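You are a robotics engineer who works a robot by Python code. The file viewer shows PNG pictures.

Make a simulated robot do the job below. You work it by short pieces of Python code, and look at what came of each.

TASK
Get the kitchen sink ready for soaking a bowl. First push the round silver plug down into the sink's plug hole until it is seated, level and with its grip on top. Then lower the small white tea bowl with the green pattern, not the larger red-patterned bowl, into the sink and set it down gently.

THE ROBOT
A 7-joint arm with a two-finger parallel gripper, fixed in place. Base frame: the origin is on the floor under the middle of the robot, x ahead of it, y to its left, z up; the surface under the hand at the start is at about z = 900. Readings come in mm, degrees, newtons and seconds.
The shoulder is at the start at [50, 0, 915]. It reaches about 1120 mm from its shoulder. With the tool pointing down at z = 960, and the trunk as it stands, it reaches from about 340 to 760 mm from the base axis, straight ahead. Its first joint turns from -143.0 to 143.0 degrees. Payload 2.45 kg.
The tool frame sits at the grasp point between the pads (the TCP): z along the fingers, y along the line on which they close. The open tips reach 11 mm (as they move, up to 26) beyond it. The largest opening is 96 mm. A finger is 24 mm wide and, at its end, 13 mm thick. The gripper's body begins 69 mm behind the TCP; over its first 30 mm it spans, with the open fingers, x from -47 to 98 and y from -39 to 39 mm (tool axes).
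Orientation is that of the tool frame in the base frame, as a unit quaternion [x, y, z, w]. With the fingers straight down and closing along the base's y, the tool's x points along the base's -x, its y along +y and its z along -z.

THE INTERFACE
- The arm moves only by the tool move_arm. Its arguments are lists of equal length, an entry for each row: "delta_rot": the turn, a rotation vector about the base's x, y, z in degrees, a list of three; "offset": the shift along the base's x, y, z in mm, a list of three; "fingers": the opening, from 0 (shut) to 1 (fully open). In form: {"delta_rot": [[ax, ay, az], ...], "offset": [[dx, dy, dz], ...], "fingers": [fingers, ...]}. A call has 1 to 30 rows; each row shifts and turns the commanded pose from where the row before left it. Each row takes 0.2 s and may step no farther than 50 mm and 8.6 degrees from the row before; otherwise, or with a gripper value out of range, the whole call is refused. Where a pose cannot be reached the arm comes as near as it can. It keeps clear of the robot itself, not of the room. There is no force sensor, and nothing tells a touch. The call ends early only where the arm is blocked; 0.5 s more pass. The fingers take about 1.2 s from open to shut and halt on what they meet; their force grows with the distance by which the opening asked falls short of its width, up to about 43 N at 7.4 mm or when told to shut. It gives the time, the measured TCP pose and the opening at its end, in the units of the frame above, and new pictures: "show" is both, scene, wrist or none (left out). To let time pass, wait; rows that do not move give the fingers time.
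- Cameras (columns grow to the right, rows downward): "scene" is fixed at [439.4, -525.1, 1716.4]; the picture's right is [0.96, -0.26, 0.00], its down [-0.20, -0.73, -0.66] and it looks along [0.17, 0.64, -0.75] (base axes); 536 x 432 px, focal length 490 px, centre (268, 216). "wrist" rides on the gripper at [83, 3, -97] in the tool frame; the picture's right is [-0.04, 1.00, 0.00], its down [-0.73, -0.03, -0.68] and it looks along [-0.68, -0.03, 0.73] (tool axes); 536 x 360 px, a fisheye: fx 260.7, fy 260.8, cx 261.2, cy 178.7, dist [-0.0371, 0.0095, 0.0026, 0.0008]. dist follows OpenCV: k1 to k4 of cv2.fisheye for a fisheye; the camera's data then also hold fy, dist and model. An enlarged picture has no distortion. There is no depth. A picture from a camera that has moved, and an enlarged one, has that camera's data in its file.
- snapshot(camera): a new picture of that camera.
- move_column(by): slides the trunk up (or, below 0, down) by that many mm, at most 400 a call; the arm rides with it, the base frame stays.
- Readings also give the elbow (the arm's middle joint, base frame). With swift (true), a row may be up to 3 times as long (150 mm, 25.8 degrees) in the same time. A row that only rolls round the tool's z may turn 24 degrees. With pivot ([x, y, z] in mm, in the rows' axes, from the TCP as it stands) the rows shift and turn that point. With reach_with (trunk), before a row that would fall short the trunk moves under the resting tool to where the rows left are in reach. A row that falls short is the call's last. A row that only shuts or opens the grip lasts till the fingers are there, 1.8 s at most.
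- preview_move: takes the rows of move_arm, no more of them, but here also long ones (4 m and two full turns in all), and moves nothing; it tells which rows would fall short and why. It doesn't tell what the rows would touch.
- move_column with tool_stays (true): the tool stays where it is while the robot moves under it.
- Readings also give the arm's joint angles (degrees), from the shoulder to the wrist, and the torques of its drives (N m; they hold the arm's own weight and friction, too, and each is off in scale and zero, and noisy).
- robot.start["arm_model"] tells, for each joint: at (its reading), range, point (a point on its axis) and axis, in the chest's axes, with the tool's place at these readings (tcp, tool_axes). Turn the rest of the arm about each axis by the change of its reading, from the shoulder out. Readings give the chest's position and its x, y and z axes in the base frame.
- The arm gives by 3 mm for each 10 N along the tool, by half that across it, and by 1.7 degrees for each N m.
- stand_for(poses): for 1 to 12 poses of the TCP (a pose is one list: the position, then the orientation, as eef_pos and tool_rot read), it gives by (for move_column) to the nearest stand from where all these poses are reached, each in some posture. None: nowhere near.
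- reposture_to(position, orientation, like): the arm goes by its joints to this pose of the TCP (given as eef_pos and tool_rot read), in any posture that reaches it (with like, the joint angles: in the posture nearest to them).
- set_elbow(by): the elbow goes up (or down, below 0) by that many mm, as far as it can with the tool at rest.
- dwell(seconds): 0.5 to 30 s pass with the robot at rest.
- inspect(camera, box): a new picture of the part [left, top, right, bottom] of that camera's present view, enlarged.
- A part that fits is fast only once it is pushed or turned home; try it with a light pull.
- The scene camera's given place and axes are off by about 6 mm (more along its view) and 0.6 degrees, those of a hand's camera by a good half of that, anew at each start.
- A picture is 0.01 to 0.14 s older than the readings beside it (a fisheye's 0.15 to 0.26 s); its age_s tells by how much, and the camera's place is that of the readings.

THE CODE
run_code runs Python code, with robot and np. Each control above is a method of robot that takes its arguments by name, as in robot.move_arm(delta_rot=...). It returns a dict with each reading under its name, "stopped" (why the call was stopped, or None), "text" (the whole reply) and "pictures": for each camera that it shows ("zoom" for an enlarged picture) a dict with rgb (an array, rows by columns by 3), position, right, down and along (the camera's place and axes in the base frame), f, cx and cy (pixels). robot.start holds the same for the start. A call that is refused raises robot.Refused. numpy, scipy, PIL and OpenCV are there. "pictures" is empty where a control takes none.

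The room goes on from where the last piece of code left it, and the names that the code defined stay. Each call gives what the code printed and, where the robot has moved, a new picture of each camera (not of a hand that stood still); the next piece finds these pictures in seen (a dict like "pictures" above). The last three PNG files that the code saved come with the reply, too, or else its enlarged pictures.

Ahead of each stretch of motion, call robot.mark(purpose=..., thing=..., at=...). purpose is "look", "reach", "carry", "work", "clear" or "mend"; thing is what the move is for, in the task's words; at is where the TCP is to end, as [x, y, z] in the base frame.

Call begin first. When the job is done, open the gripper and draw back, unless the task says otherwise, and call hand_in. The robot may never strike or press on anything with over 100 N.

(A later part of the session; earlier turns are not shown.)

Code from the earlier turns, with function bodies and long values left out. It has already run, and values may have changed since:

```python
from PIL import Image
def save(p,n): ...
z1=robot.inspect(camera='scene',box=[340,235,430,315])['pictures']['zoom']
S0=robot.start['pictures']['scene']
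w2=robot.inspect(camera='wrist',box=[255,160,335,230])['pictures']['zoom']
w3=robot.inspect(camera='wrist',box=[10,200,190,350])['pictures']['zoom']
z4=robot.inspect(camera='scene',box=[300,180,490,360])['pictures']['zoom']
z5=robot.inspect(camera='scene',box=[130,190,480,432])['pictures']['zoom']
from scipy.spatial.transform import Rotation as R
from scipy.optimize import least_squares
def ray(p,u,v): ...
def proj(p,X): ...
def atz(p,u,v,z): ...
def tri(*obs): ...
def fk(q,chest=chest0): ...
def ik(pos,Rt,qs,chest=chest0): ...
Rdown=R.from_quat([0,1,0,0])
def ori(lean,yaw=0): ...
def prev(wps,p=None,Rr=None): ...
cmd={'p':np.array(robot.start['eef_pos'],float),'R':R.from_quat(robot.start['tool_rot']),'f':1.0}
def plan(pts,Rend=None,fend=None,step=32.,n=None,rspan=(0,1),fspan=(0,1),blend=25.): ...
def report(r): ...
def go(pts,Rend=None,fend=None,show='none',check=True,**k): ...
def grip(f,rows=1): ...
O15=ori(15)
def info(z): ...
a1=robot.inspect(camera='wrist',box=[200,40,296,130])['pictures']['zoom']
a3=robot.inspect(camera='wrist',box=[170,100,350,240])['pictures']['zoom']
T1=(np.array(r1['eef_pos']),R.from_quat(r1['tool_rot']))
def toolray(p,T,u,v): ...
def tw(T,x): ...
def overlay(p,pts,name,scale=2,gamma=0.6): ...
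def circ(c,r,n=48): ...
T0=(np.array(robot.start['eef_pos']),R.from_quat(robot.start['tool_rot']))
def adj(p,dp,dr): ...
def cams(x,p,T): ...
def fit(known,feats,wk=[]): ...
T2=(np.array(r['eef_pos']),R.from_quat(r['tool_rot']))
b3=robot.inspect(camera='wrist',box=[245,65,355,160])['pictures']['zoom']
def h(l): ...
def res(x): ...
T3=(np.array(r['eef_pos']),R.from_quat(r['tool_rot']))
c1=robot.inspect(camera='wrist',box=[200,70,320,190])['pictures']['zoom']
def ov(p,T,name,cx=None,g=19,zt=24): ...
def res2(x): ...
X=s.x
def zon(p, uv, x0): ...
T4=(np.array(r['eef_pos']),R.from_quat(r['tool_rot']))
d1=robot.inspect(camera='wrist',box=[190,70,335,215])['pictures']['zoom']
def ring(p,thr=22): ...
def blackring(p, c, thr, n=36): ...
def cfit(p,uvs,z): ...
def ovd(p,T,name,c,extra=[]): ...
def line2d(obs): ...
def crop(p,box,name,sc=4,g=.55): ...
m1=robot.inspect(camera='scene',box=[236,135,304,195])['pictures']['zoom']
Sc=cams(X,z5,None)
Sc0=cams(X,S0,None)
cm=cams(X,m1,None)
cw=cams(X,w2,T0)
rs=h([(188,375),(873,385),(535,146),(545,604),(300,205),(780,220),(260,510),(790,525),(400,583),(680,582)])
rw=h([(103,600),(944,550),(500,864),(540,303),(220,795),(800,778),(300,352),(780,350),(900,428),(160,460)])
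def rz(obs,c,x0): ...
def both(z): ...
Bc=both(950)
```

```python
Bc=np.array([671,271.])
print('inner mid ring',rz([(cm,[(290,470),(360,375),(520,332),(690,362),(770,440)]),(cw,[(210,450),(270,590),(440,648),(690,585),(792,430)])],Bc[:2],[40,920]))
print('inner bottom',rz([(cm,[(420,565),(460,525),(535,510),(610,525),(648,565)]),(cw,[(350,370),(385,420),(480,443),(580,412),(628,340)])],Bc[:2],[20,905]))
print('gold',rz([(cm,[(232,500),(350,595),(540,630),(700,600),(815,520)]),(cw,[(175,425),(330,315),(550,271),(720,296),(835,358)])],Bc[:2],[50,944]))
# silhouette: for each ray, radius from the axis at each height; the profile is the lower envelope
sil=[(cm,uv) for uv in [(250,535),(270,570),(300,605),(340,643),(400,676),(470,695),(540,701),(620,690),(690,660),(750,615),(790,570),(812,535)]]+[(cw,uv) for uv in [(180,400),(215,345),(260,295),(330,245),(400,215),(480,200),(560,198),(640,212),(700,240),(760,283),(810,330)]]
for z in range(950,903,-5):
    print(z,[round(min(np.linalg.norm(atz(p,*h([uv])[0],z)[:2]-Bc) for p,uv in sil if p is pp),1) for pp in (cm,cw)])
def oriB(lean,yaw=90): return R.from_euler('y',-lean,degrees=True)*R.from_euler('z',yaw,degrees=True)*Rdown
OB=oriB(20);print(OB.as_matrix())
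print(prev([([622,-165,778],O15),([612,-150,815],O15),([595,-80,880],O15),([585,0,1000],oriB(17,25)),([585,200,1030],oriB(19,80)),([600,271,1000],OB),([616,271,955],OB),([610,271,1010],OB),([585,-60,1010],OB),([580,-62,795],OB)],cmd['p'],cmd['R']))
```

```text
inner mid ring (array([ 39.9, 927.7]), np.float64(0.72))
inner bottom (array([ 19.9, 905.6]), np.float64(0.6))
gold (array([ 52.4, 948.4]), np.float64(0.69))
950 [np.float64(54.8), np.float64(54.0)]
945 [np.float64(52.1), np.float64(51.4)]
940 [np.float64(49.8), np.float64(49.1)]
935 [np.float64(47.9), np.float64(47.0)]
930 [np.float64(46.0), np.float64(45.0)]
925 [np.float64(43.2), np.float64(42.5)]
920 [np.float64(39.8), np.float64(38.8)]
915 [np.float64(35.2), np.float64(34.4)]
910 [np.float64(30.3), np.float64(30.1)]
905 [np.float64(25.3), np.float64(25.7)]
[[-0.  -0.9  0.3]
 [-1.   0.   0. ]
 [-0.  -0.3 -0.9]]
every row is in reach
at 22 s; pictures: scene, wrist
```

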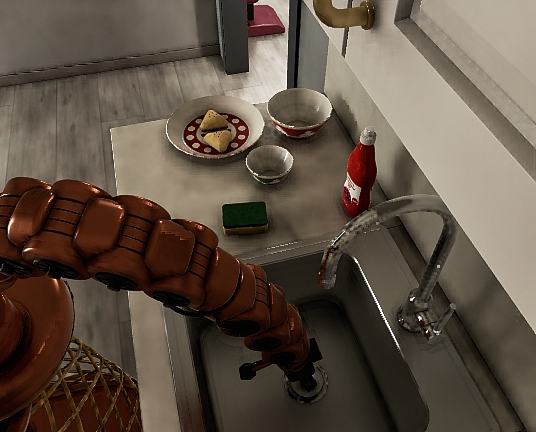

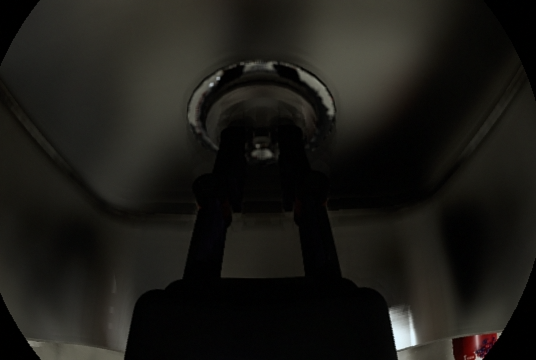

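```python
robot.mark(purpose='clear',thing='round silver plug',at=[613,-163,812])
r=go([[622.2,-165.2,777.6]],O15,0.0,n=3)
r=grip(0.36)
OB=oriB(21)
axB=OB.apply([0,0,1]);G=np.array([617.7,271,957.3])
robot.mark(purpose='reach',thing='small white tea bowl with the green pattern',at=G.tolist())
r=go([[612,-164,815],[595,-85,875],[585,-20,990],[585,215,1035],G-48*axB],OB,0.36,rspan=(.33,.95),blend=45,n=24)
T13=(np.array(r['eef_pos']),R.from_quat(r['tool_rot']))
```

```text
t 22.6 stopped None pos [ 622.4 -165.1  777.5] err [ 0.2  0.1 -0.1] roterr [0.21, -0.29, 0.14] gap 20.4
  q [9.6, 17.0, 10.8, 23.8, -18.5, 6.4, -11.5] tau [0.55, -12.61, -1.63, 2.88, 0.09, 0.85, 0.13] elbow [431.1, -156.5, 1217.7] chest [0.6, -0.1, 1000.3]
t 23.5 stopped None pos [ 621.9 -165.3  776.9] err [-0.3 -0.1 -0.7] roterr [0.21, -0.17, 0.14] gap 34.7
  q [9.6, 17.0, 10.8, 23.8, -18.5, 6.4, -11.5] tau [0.54, -17.31, -1.94, -2.51, 0.03, -0.42, 0.09] elbow [435.6, -155.8, 1218.1] chest [0.6, -0.1, 1000.5]
t 28.9 stopped None pos [ 599.4  269.3 1000.1] err [-1.1 -1.7 -2. ] roterr [0.17, 0.46, -0.05] gap 34.3
  q [-36.2, 10.5, 5.2, 21.4, -25.9, 15.7, -45.4] tau [1.43, -16.31, -2.21, -5.12, -0.57, -0.44, 0.12] elbow [349.3, 160.1, 1364.1] chest [0.6, 0.1, 1000.0]
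at 29 s; pictures: scene, wrist
```

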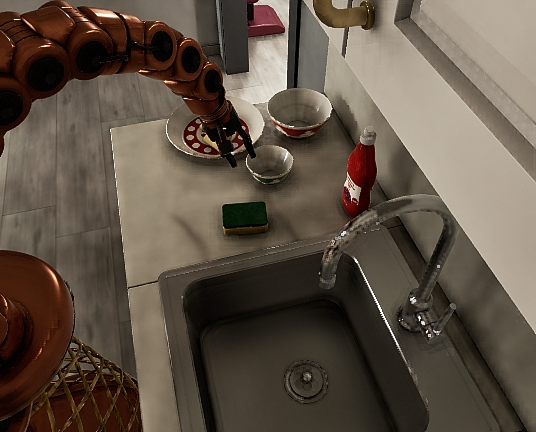

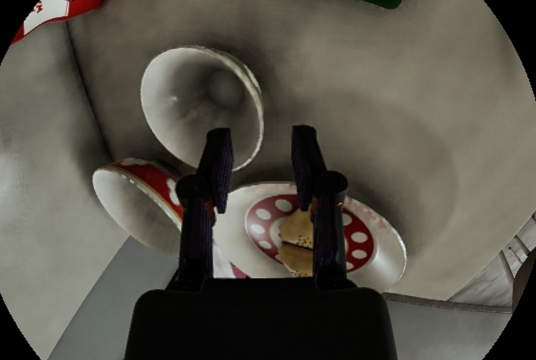

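```python
n0=robot.inspect(camera='scene',box=[278,355,334,407])['pictures']['zoom']
n1=robot.inspect(camera='wrist',box=[130,35,320,205])['pictures']['zoom']
n2=robot.inspect(camera='scene',box=[210,120,304,195])['pictures']['zoom']
overlay(cams(X,n0,None),[],'o1.png')
bowl=[(circ([671,271,955],54.2,72),'cyan'),(circ([671,271,905.6],19.9),'lime')]
tips=(tw(T13,[[x,y,24.5] for x in(-11.5,11.5) for y in (-17.2,17.2)]),'red')
overlay(cams(X,n1,T13),bowl+[tips],'o2.png',gamma=.9);overlay(cams(X,n2,None),bowl+[tips],'o3.png',gamma=.7)
```

```text
at 29 s; pictures: o1.png, o2.png, o3.png
```

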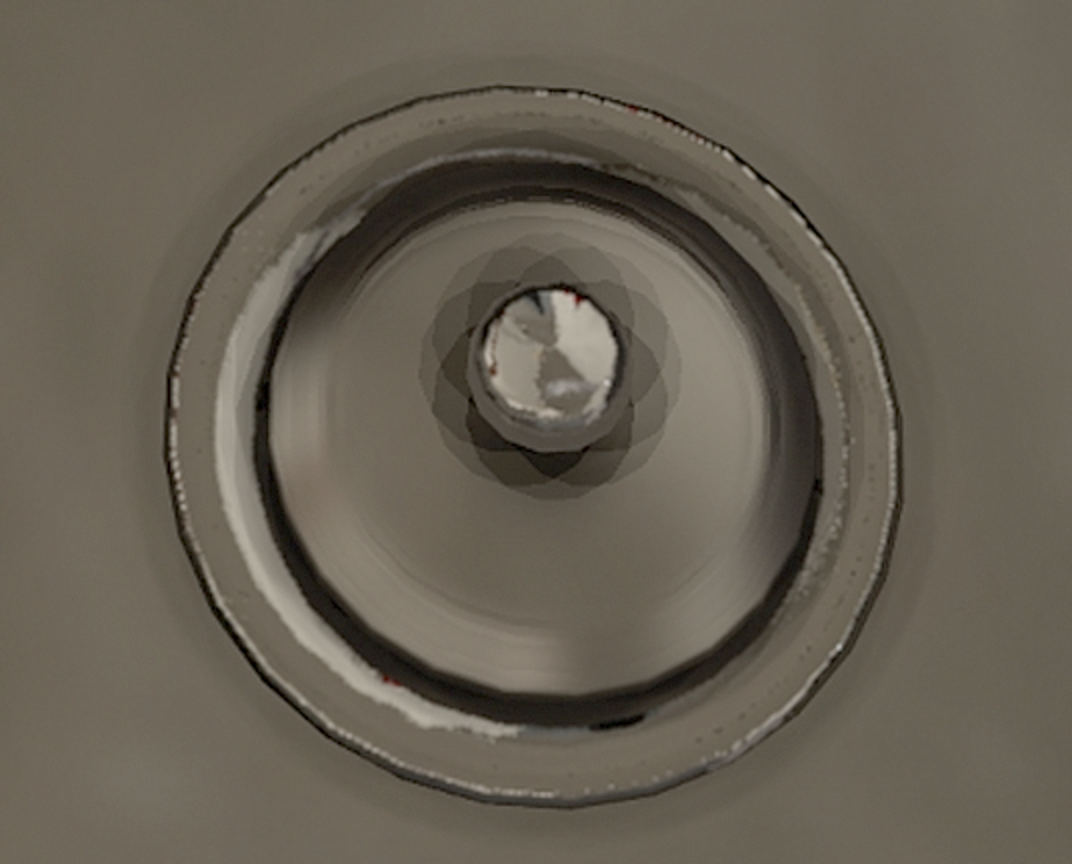

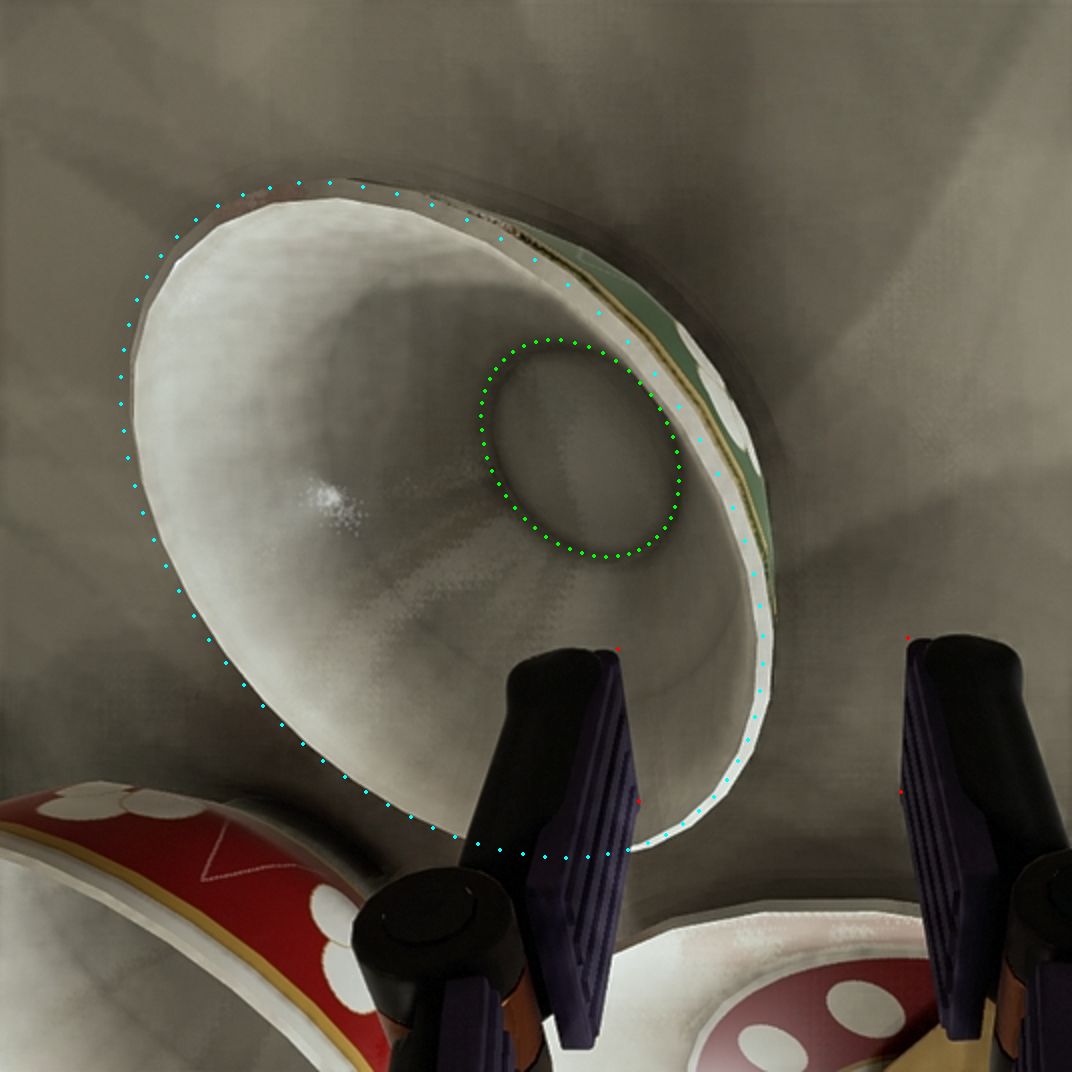

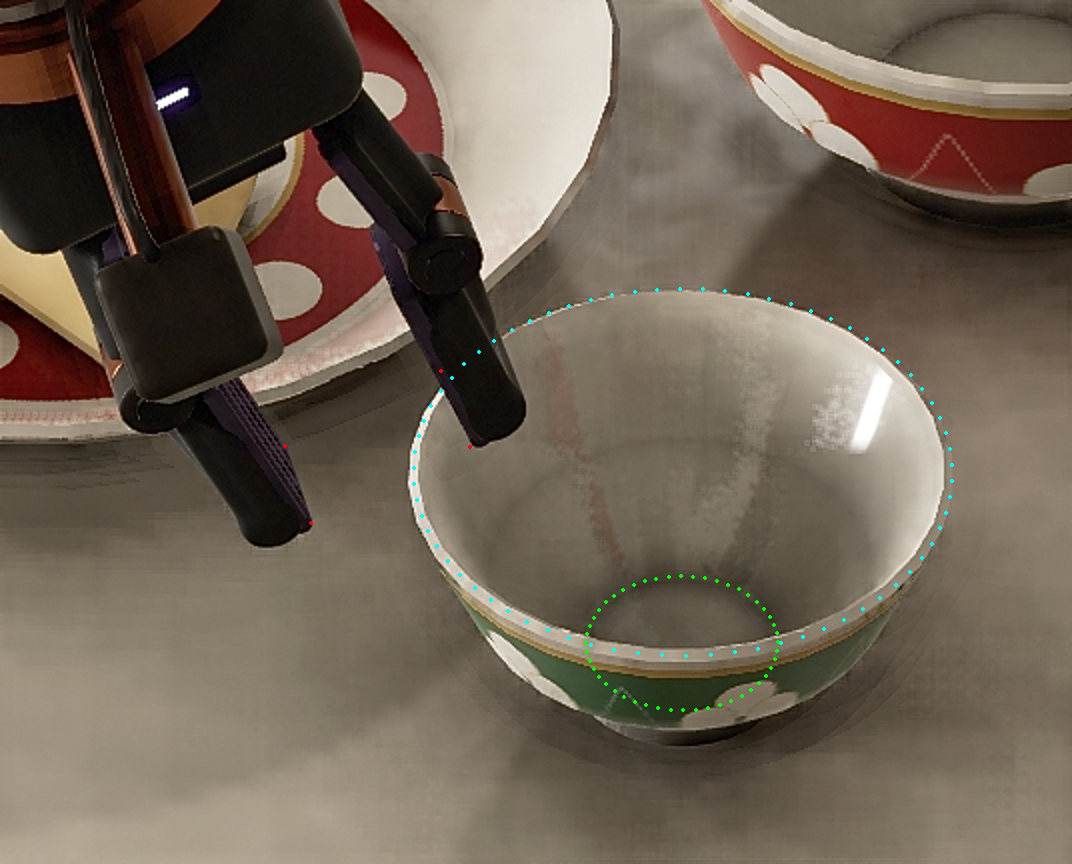

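```python
G=np.array([617.2,271.5,957.5])
r=go([G],OB,0.22,n=6)
r=go([G+[0,0,1e-3]],OB,0.0,n=4,check=False)
T14=(np.array(r['eef_pos']),R.from_quat(r['tool_rot']))
p1=robot.inspect(camera='wrist',box=[100,50,320,240])['pictures']['zoom']
p2=robot.inspect(camera='scene',box=[210,120,304,195])['pictures']['zoom']
overlay(cams(X,p1,T14),bowl,'o2.png',gamma=.9);overlay(cams(X,p2,None),bowl,'o3.png',gamma=.7)
```

```text
t 30.5 stopped None pos [618.1 271.5 956.5] err [ 0.9  0.  -1. ] roterr [-0.09, 0.38, 0.06] gap 20.9
  q [-35.0, 12.3, 4.8, 21.3, -26.2, 14.0, -44.8] tau [1.16, -17.06, -2.15, -4.6, -0.43, -0.42, 0.12] elbow [371.0, 176.4, 1333.4] chest [0.6, 0.1, 1000.0]
t 32.1 stopped None pos [618.2 271.1 956.8] err [ 1.  -0.4 -0.7] roterr [0.09, 0.22, -0.06] gap 6.5
  q [-34.9, 12.2, 4.7, 21.3, -26.2, 13.9, -44.6] tau [0.61, -15.63, -2.25, -2.81, -0.32, -0.35, 0.07] elbow [370.2, 175.2, 1332.4] chest [0.6, 0.1, 1000.0]
at 32 s; pictures: scene, wrist, o2.png, o3.png
```

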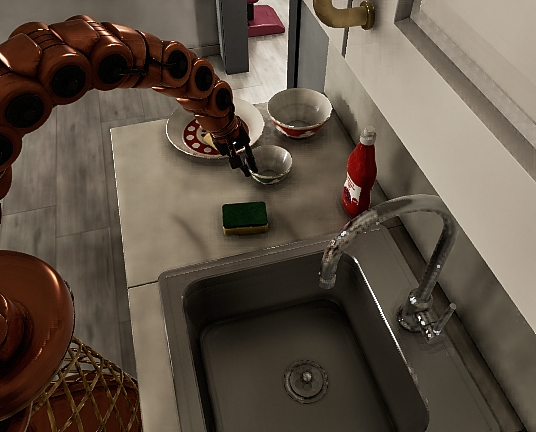

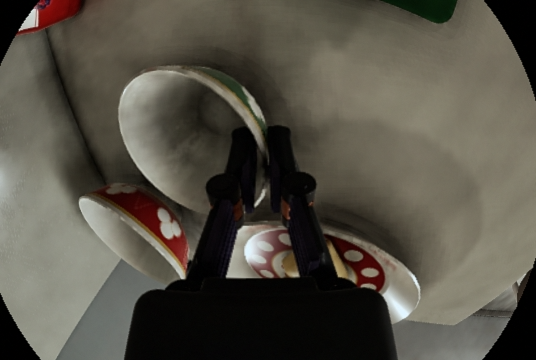

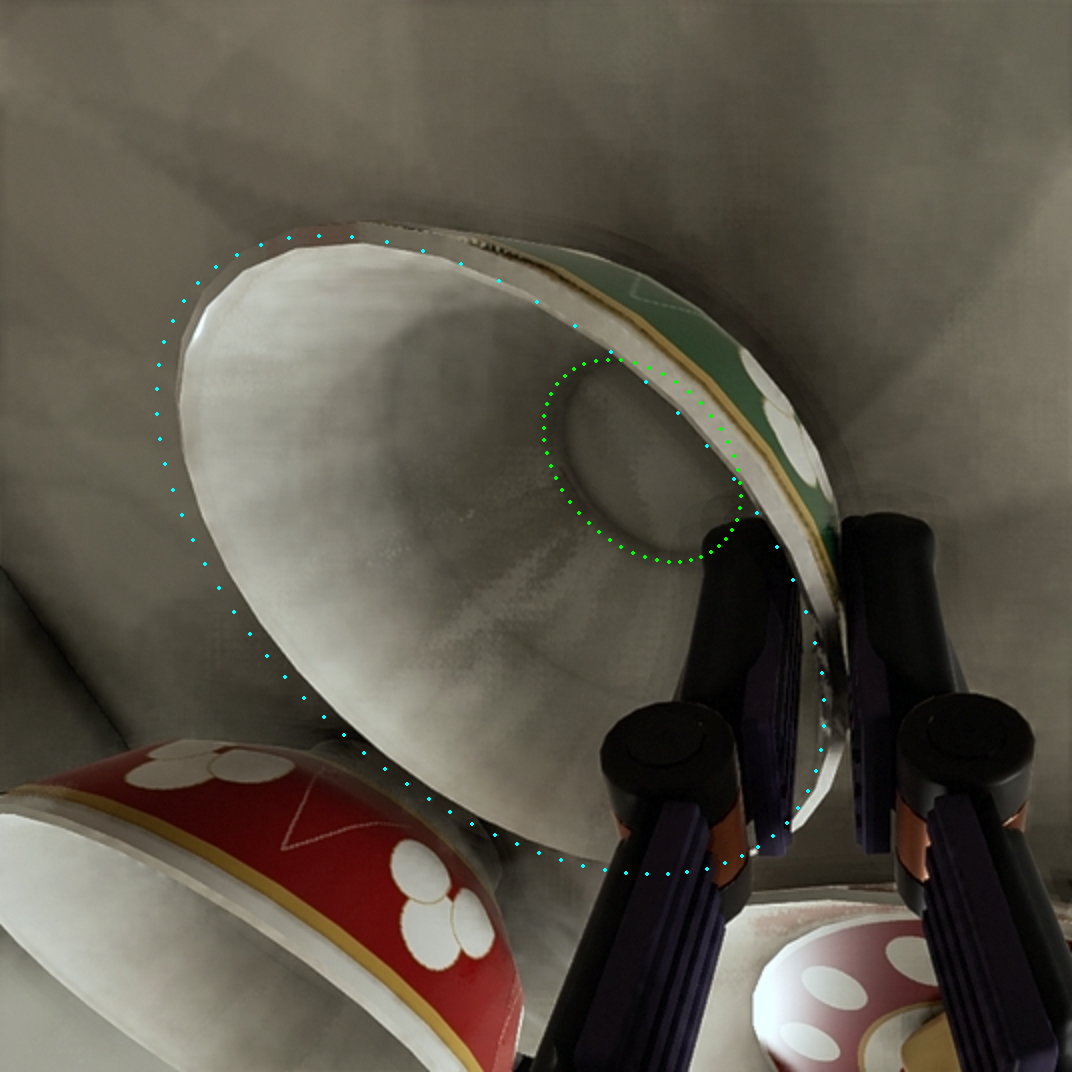

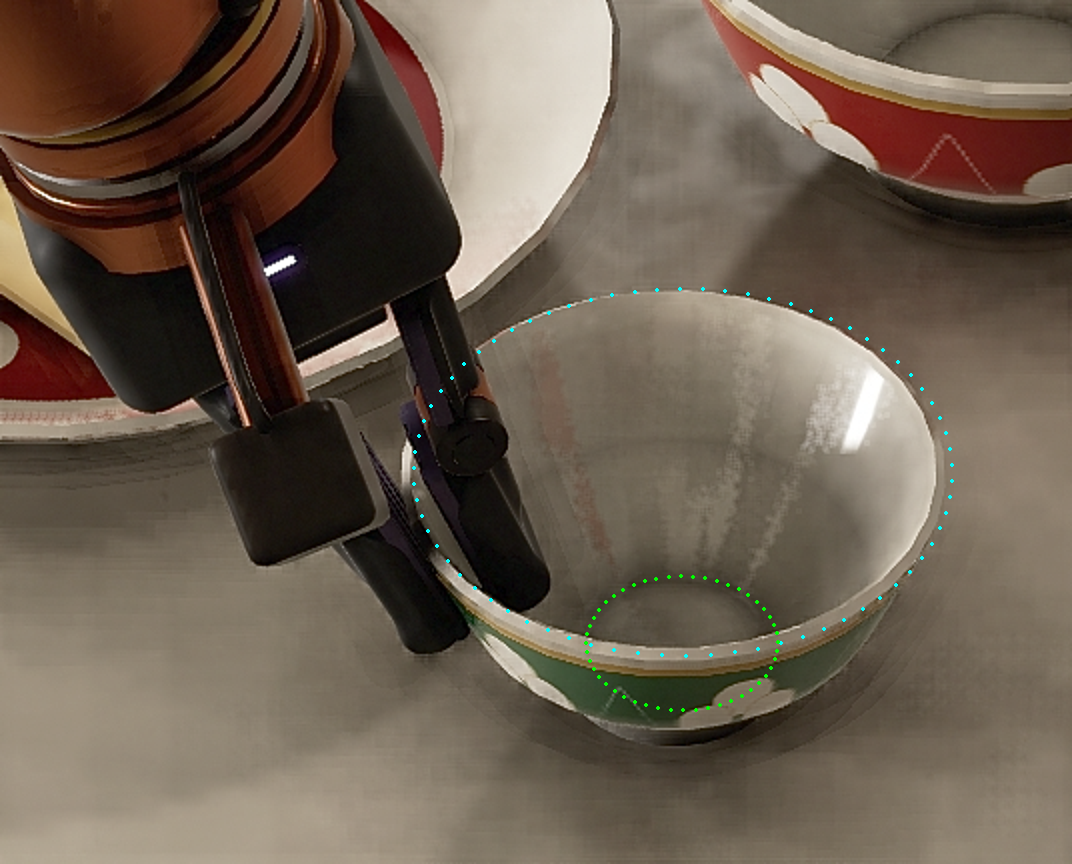

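```python
robot.mark(purpose='carry',thing='small white tea bowl with the green pattern',at=[582,-62,795])
r=go([[614,270,1035],[592,50,1025],[582,-62,990],[582,-62,815]],OB,0.0,blend=50,n=26)
T15=(np.array(r['eef_pos']),R.from_quat(r['tool_rot']))
q1=robot.inspect(camera='wrist',box=[100,50,320,240])['pictures']['zoom']
q2=robot.inspect(camera='scene',box=[245,280,355,410])['pictures']['zoom']
dB=T15[0]-T14[0]+[-2,0,0]
bw=[(circ(np.array([671,271,955])+dB,54.2,72),'cyan'),(circ(np.array([671,271,905.6])+dB,19.9),'lime')]
overlay(cams(X,q1,T15),bw,'o2.png',gamma=.7);overlay(cams(X,q2,None),bw,'o3.png',gamma=.7)
```

```text
t 37.8 stopped None pos [581.8 -62.6 814.9] err [-0.2 -0.6 -0.1] roterr [-0.05, 0.4, -0.17] gap 6.5
  q [6.6, 12.8, 3.3, 30.0, -44.2, 0.5, -57.7] tau [0.88, -17.2, -0.89, -3.77, 0.0, -0.94, 0.08] elbow [408.0, -64.2, 1262.8] chest [0.8, -0.9, 1000.1]
at 38 s; pictures: scene, wrist, o2.png, o3.png
```

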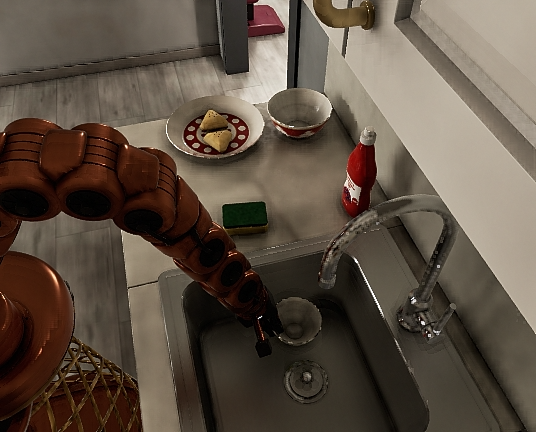

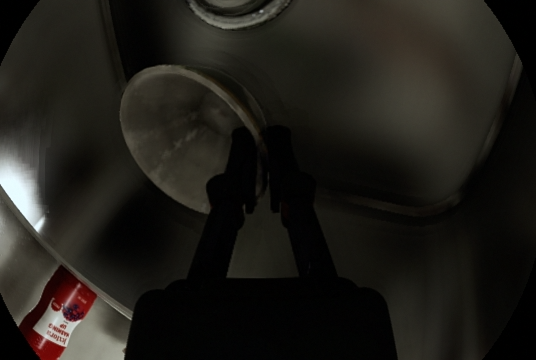

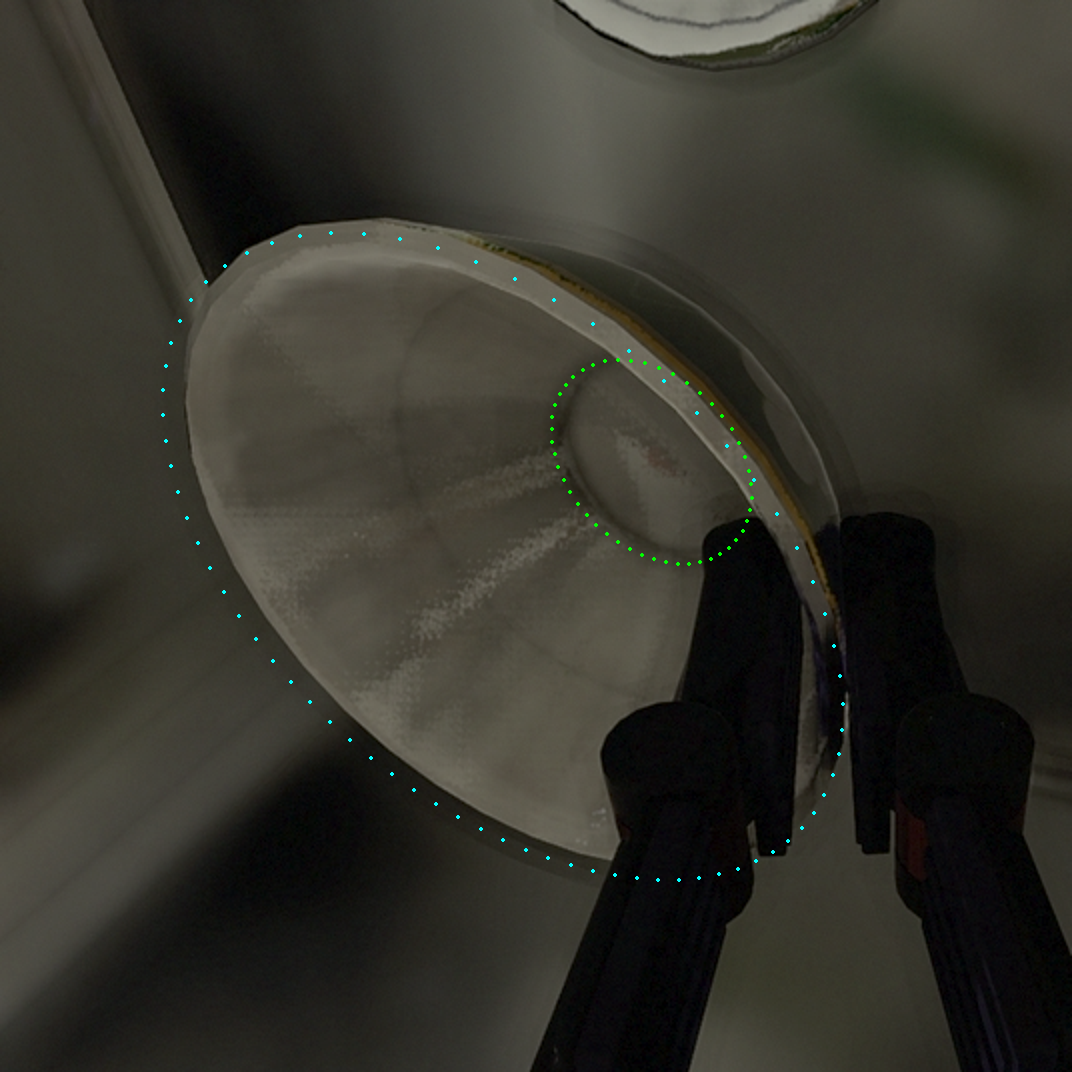

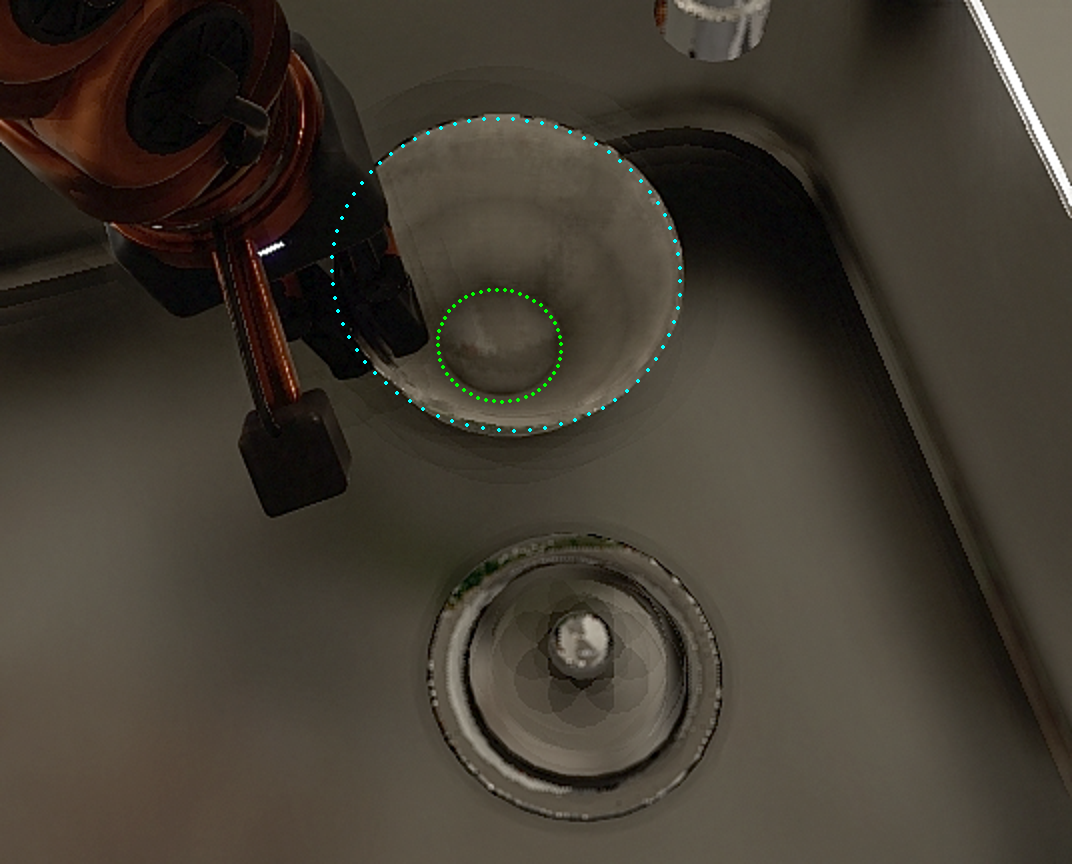

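```python
r=go([[582,-62,798]],OB,0.0,n=6)
def load(r): 
    t=r['joint torques'];return (t[1]+17.3)+(t[3]+3.6)
print('load',load(r))
z=798
while load(r)<4.0 and z>790.5:
    z-=2
    r=go([[582,-62,z]],OB,0.0,n=2,check=False);print('z',z,'load',round(load(r),1))
T16=(np.array(r['eef_pos']),R.from_quat(r['tool_rot']))
s1=robot.inspect(camera='wrist',box=[100,50,320,240])['pictures']['zoom']
s2=robot.inspect(camera='scene',box=[245,280,355,410])['pictures']['zoom']
overlay(s1,[],'o2.png',gamma=.6);overlay(s2,[],'o3.png',gamma=.6)
```

```text
t 39.2 stopped None pos [581.7 -62.  797.8] err [-0.3  0.  -0.2] roterr [-0.06, 0.38, -0.09] gap 6.5
  q [7.6, 13.5, 1.5, 30.1, -43.2, -0.6, -56.6] tau [0.54, -18.05, -0.44, -3.2, 0.07, -0.87, 0.13] elbow [416.8, -60.8, 1251.9] chest [0.9, -0.8, 1000.1]
load -0.3500000000000001
t 39.8 stopped None pos [581.  -61.9 798.3] err [-1.   0.1  2.3] roterr [0.01, 0.3, -0.08] gap 6.5
  q [7.7, 13.5, 1.1, 30.2, -42.9, -0.8, -56.3] tau [0.69, -11.75, 0.74, -1.42, 0.0, 0.49, 0.05] elbow [414.6, -56.9, 1253.1] chest [0.7, -0.9, 1000.1]
z 796 load 7.7
at 40 s; pictures: scene, wrist, o2.png, o3.png
```

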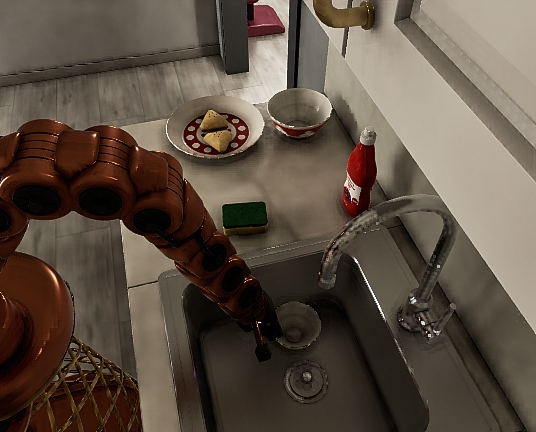

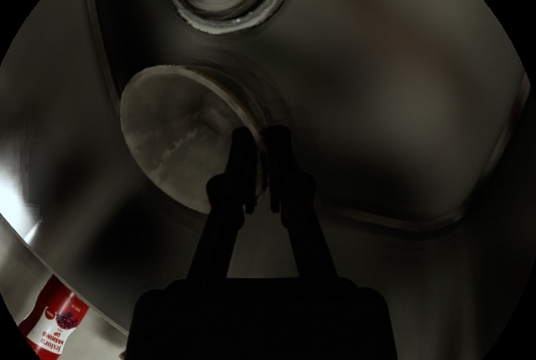

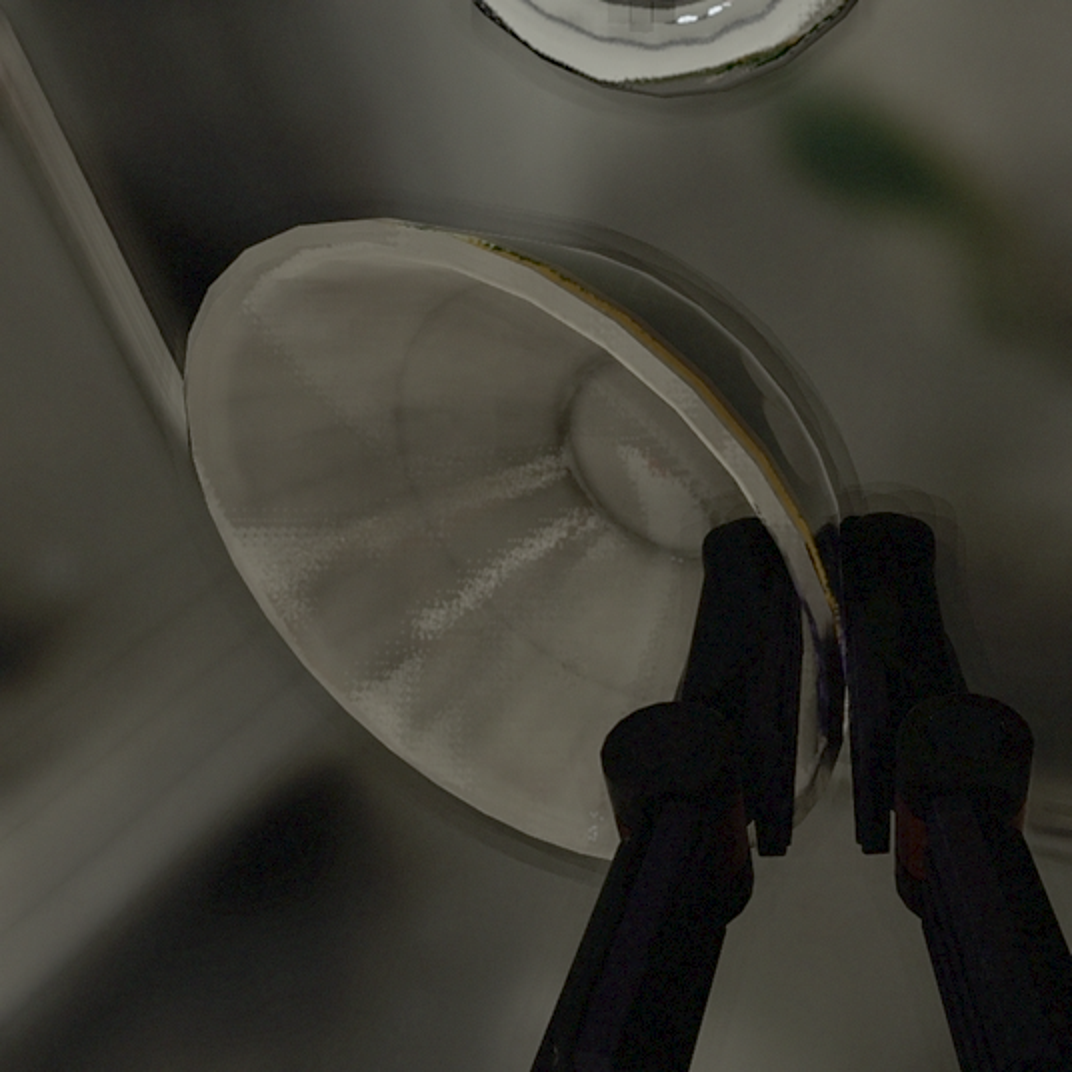

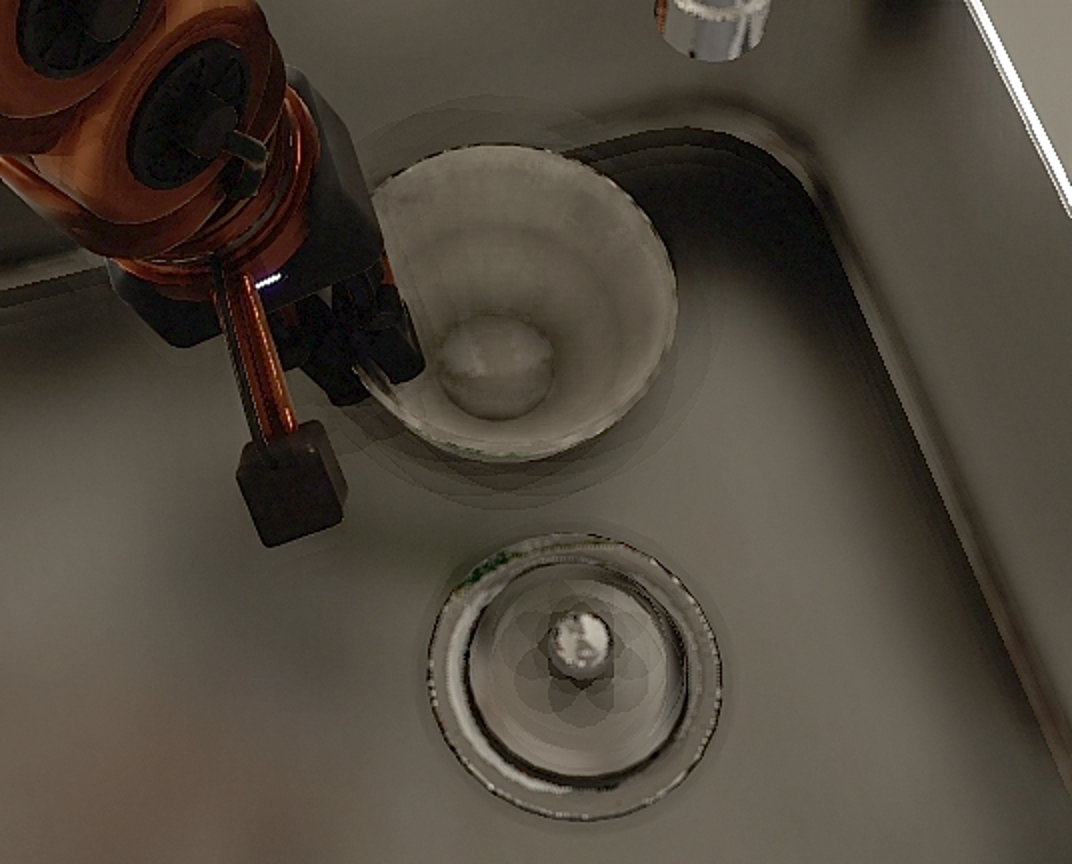

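```python
robot.mark(purpose='clear',thing='small white tea bowl with the green pattern',at=[510,-40,1050])
r=go([[581.7,-62,797]],OB,0.26,n=4,check=False)
r=go([cmd['p']-60*axB,[540,-55,960],[510,-40,1050]],OB,1.0,fspan=(.3,.9),step=24,blend=30)
u1=robot.inspect(camera='scene',box=[245,280,355,410])['pictures']['zoom']
u2=robot.inspect(camera='scene',box=[278,355,334,407])['pictures']['zoom']
overlay(u1,[],'o1.png',gamma=.6);overlay(u2,[],'o2.png',gamma=.6)
dif=np.abs(robot.snapshot(camera='scene')['pictures']['scene']['rgb'].astype(int)-S0['rgb'].astype(int)).max(2)
Image.fromarray(np.clip(dif*4,0,255).astype(np.uint8)).resize((1072,864)).save('o3.png')
```

```text
t 41.8 stopped None pos [580.2 -62.8 797.5] err [-1.5 -0.8  0.5] roterr [-0.01, 0.14, 0.08] gap 23.8
  q [8.0, 13.5, 0.6, 30.3, -42.5, -1.1, -56.0] tau [1.08, -15.01, -0.35, -2.08, -0.07, -0.46, 0.11] elbow [416.9, -56.0, 1251.3] chest [0.8, -0.8, 1000.1]
t 45.1 stopped None pos [ 510.2  -39.8 1049.8] err [ 0.2  0.2 -0.2] roterr [-0.03, -0.03, 0.16] gap 95.9
  q [-2.3, 0.8, 15.6, 29.7, -45.1, 14.6, -65.6] tau [0.93, -10.51, -3.0, -4.27, -0.29, -0.62, 0.06] elbow [233.3, -96.3, 1409.5] chest [0.8, -0.9, 1000.1]
at 45 s; pictures: scene, wrist, o1.png, o2.png, o3.png
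```

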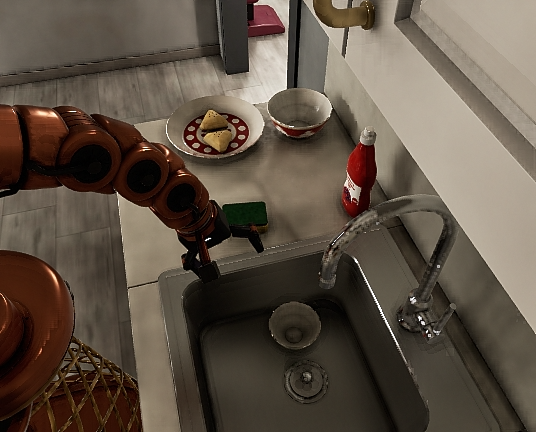

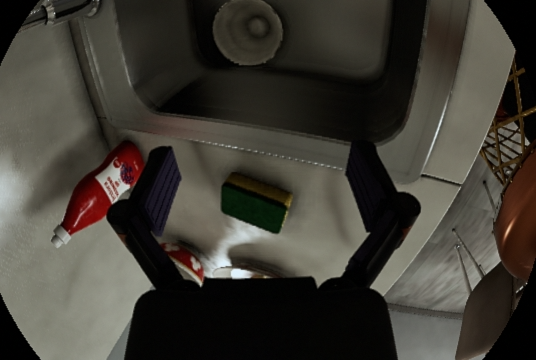

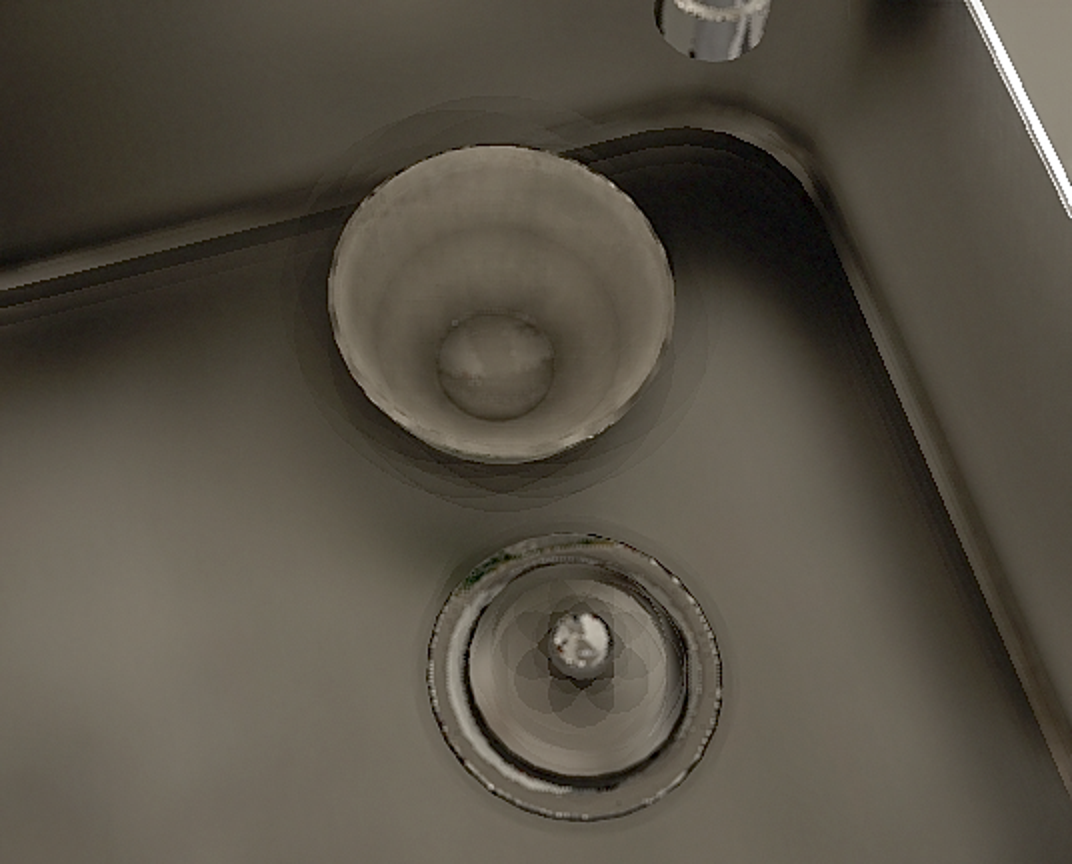

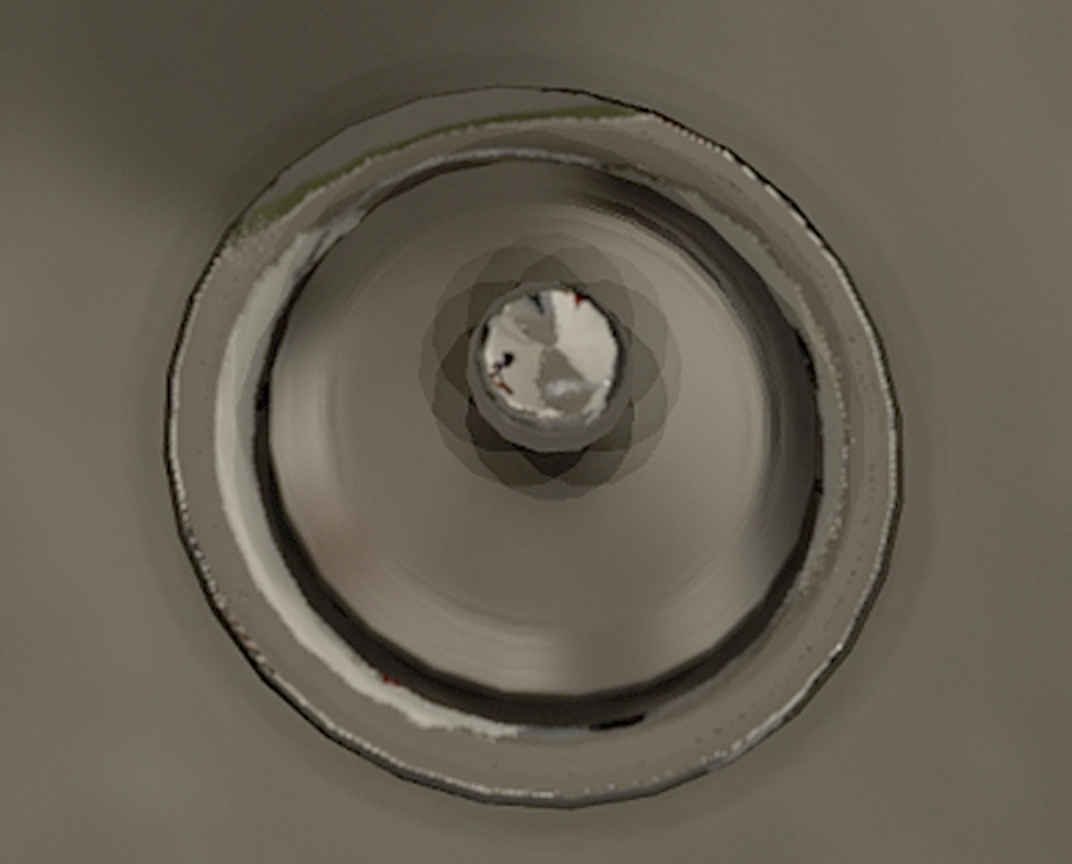

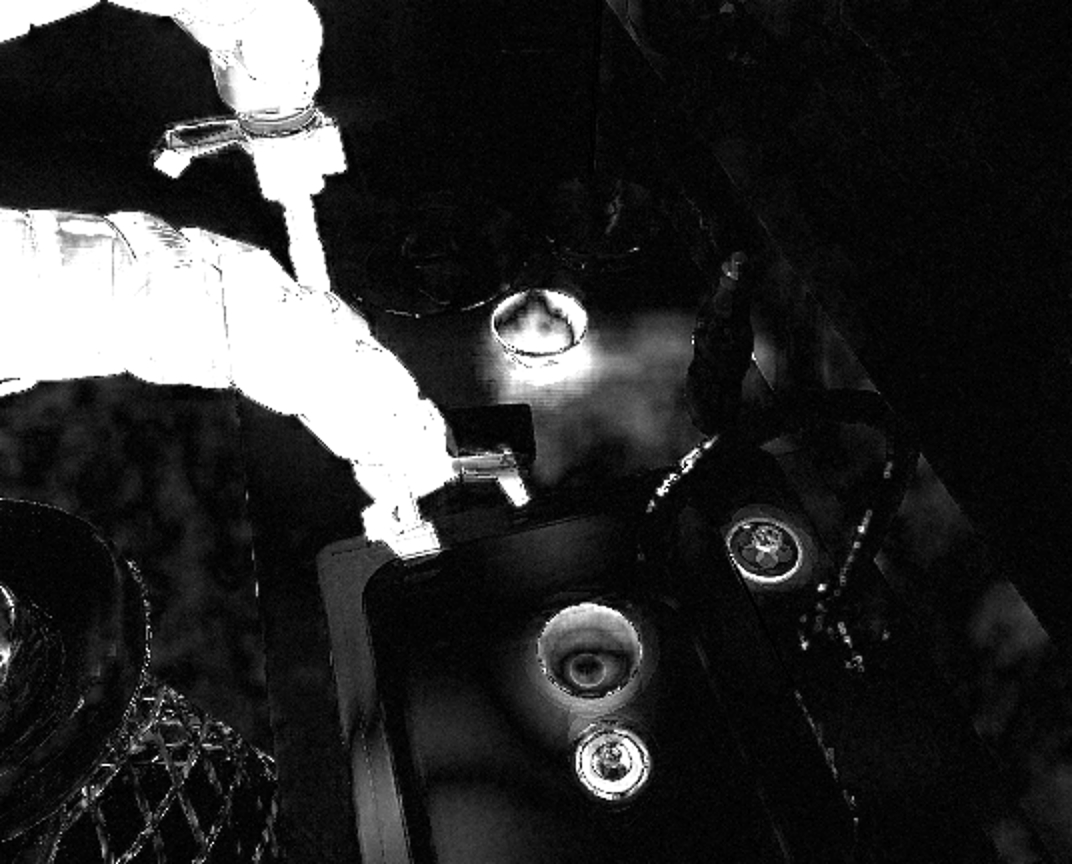

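Request:
hand_in()

```text
Handed in.
```

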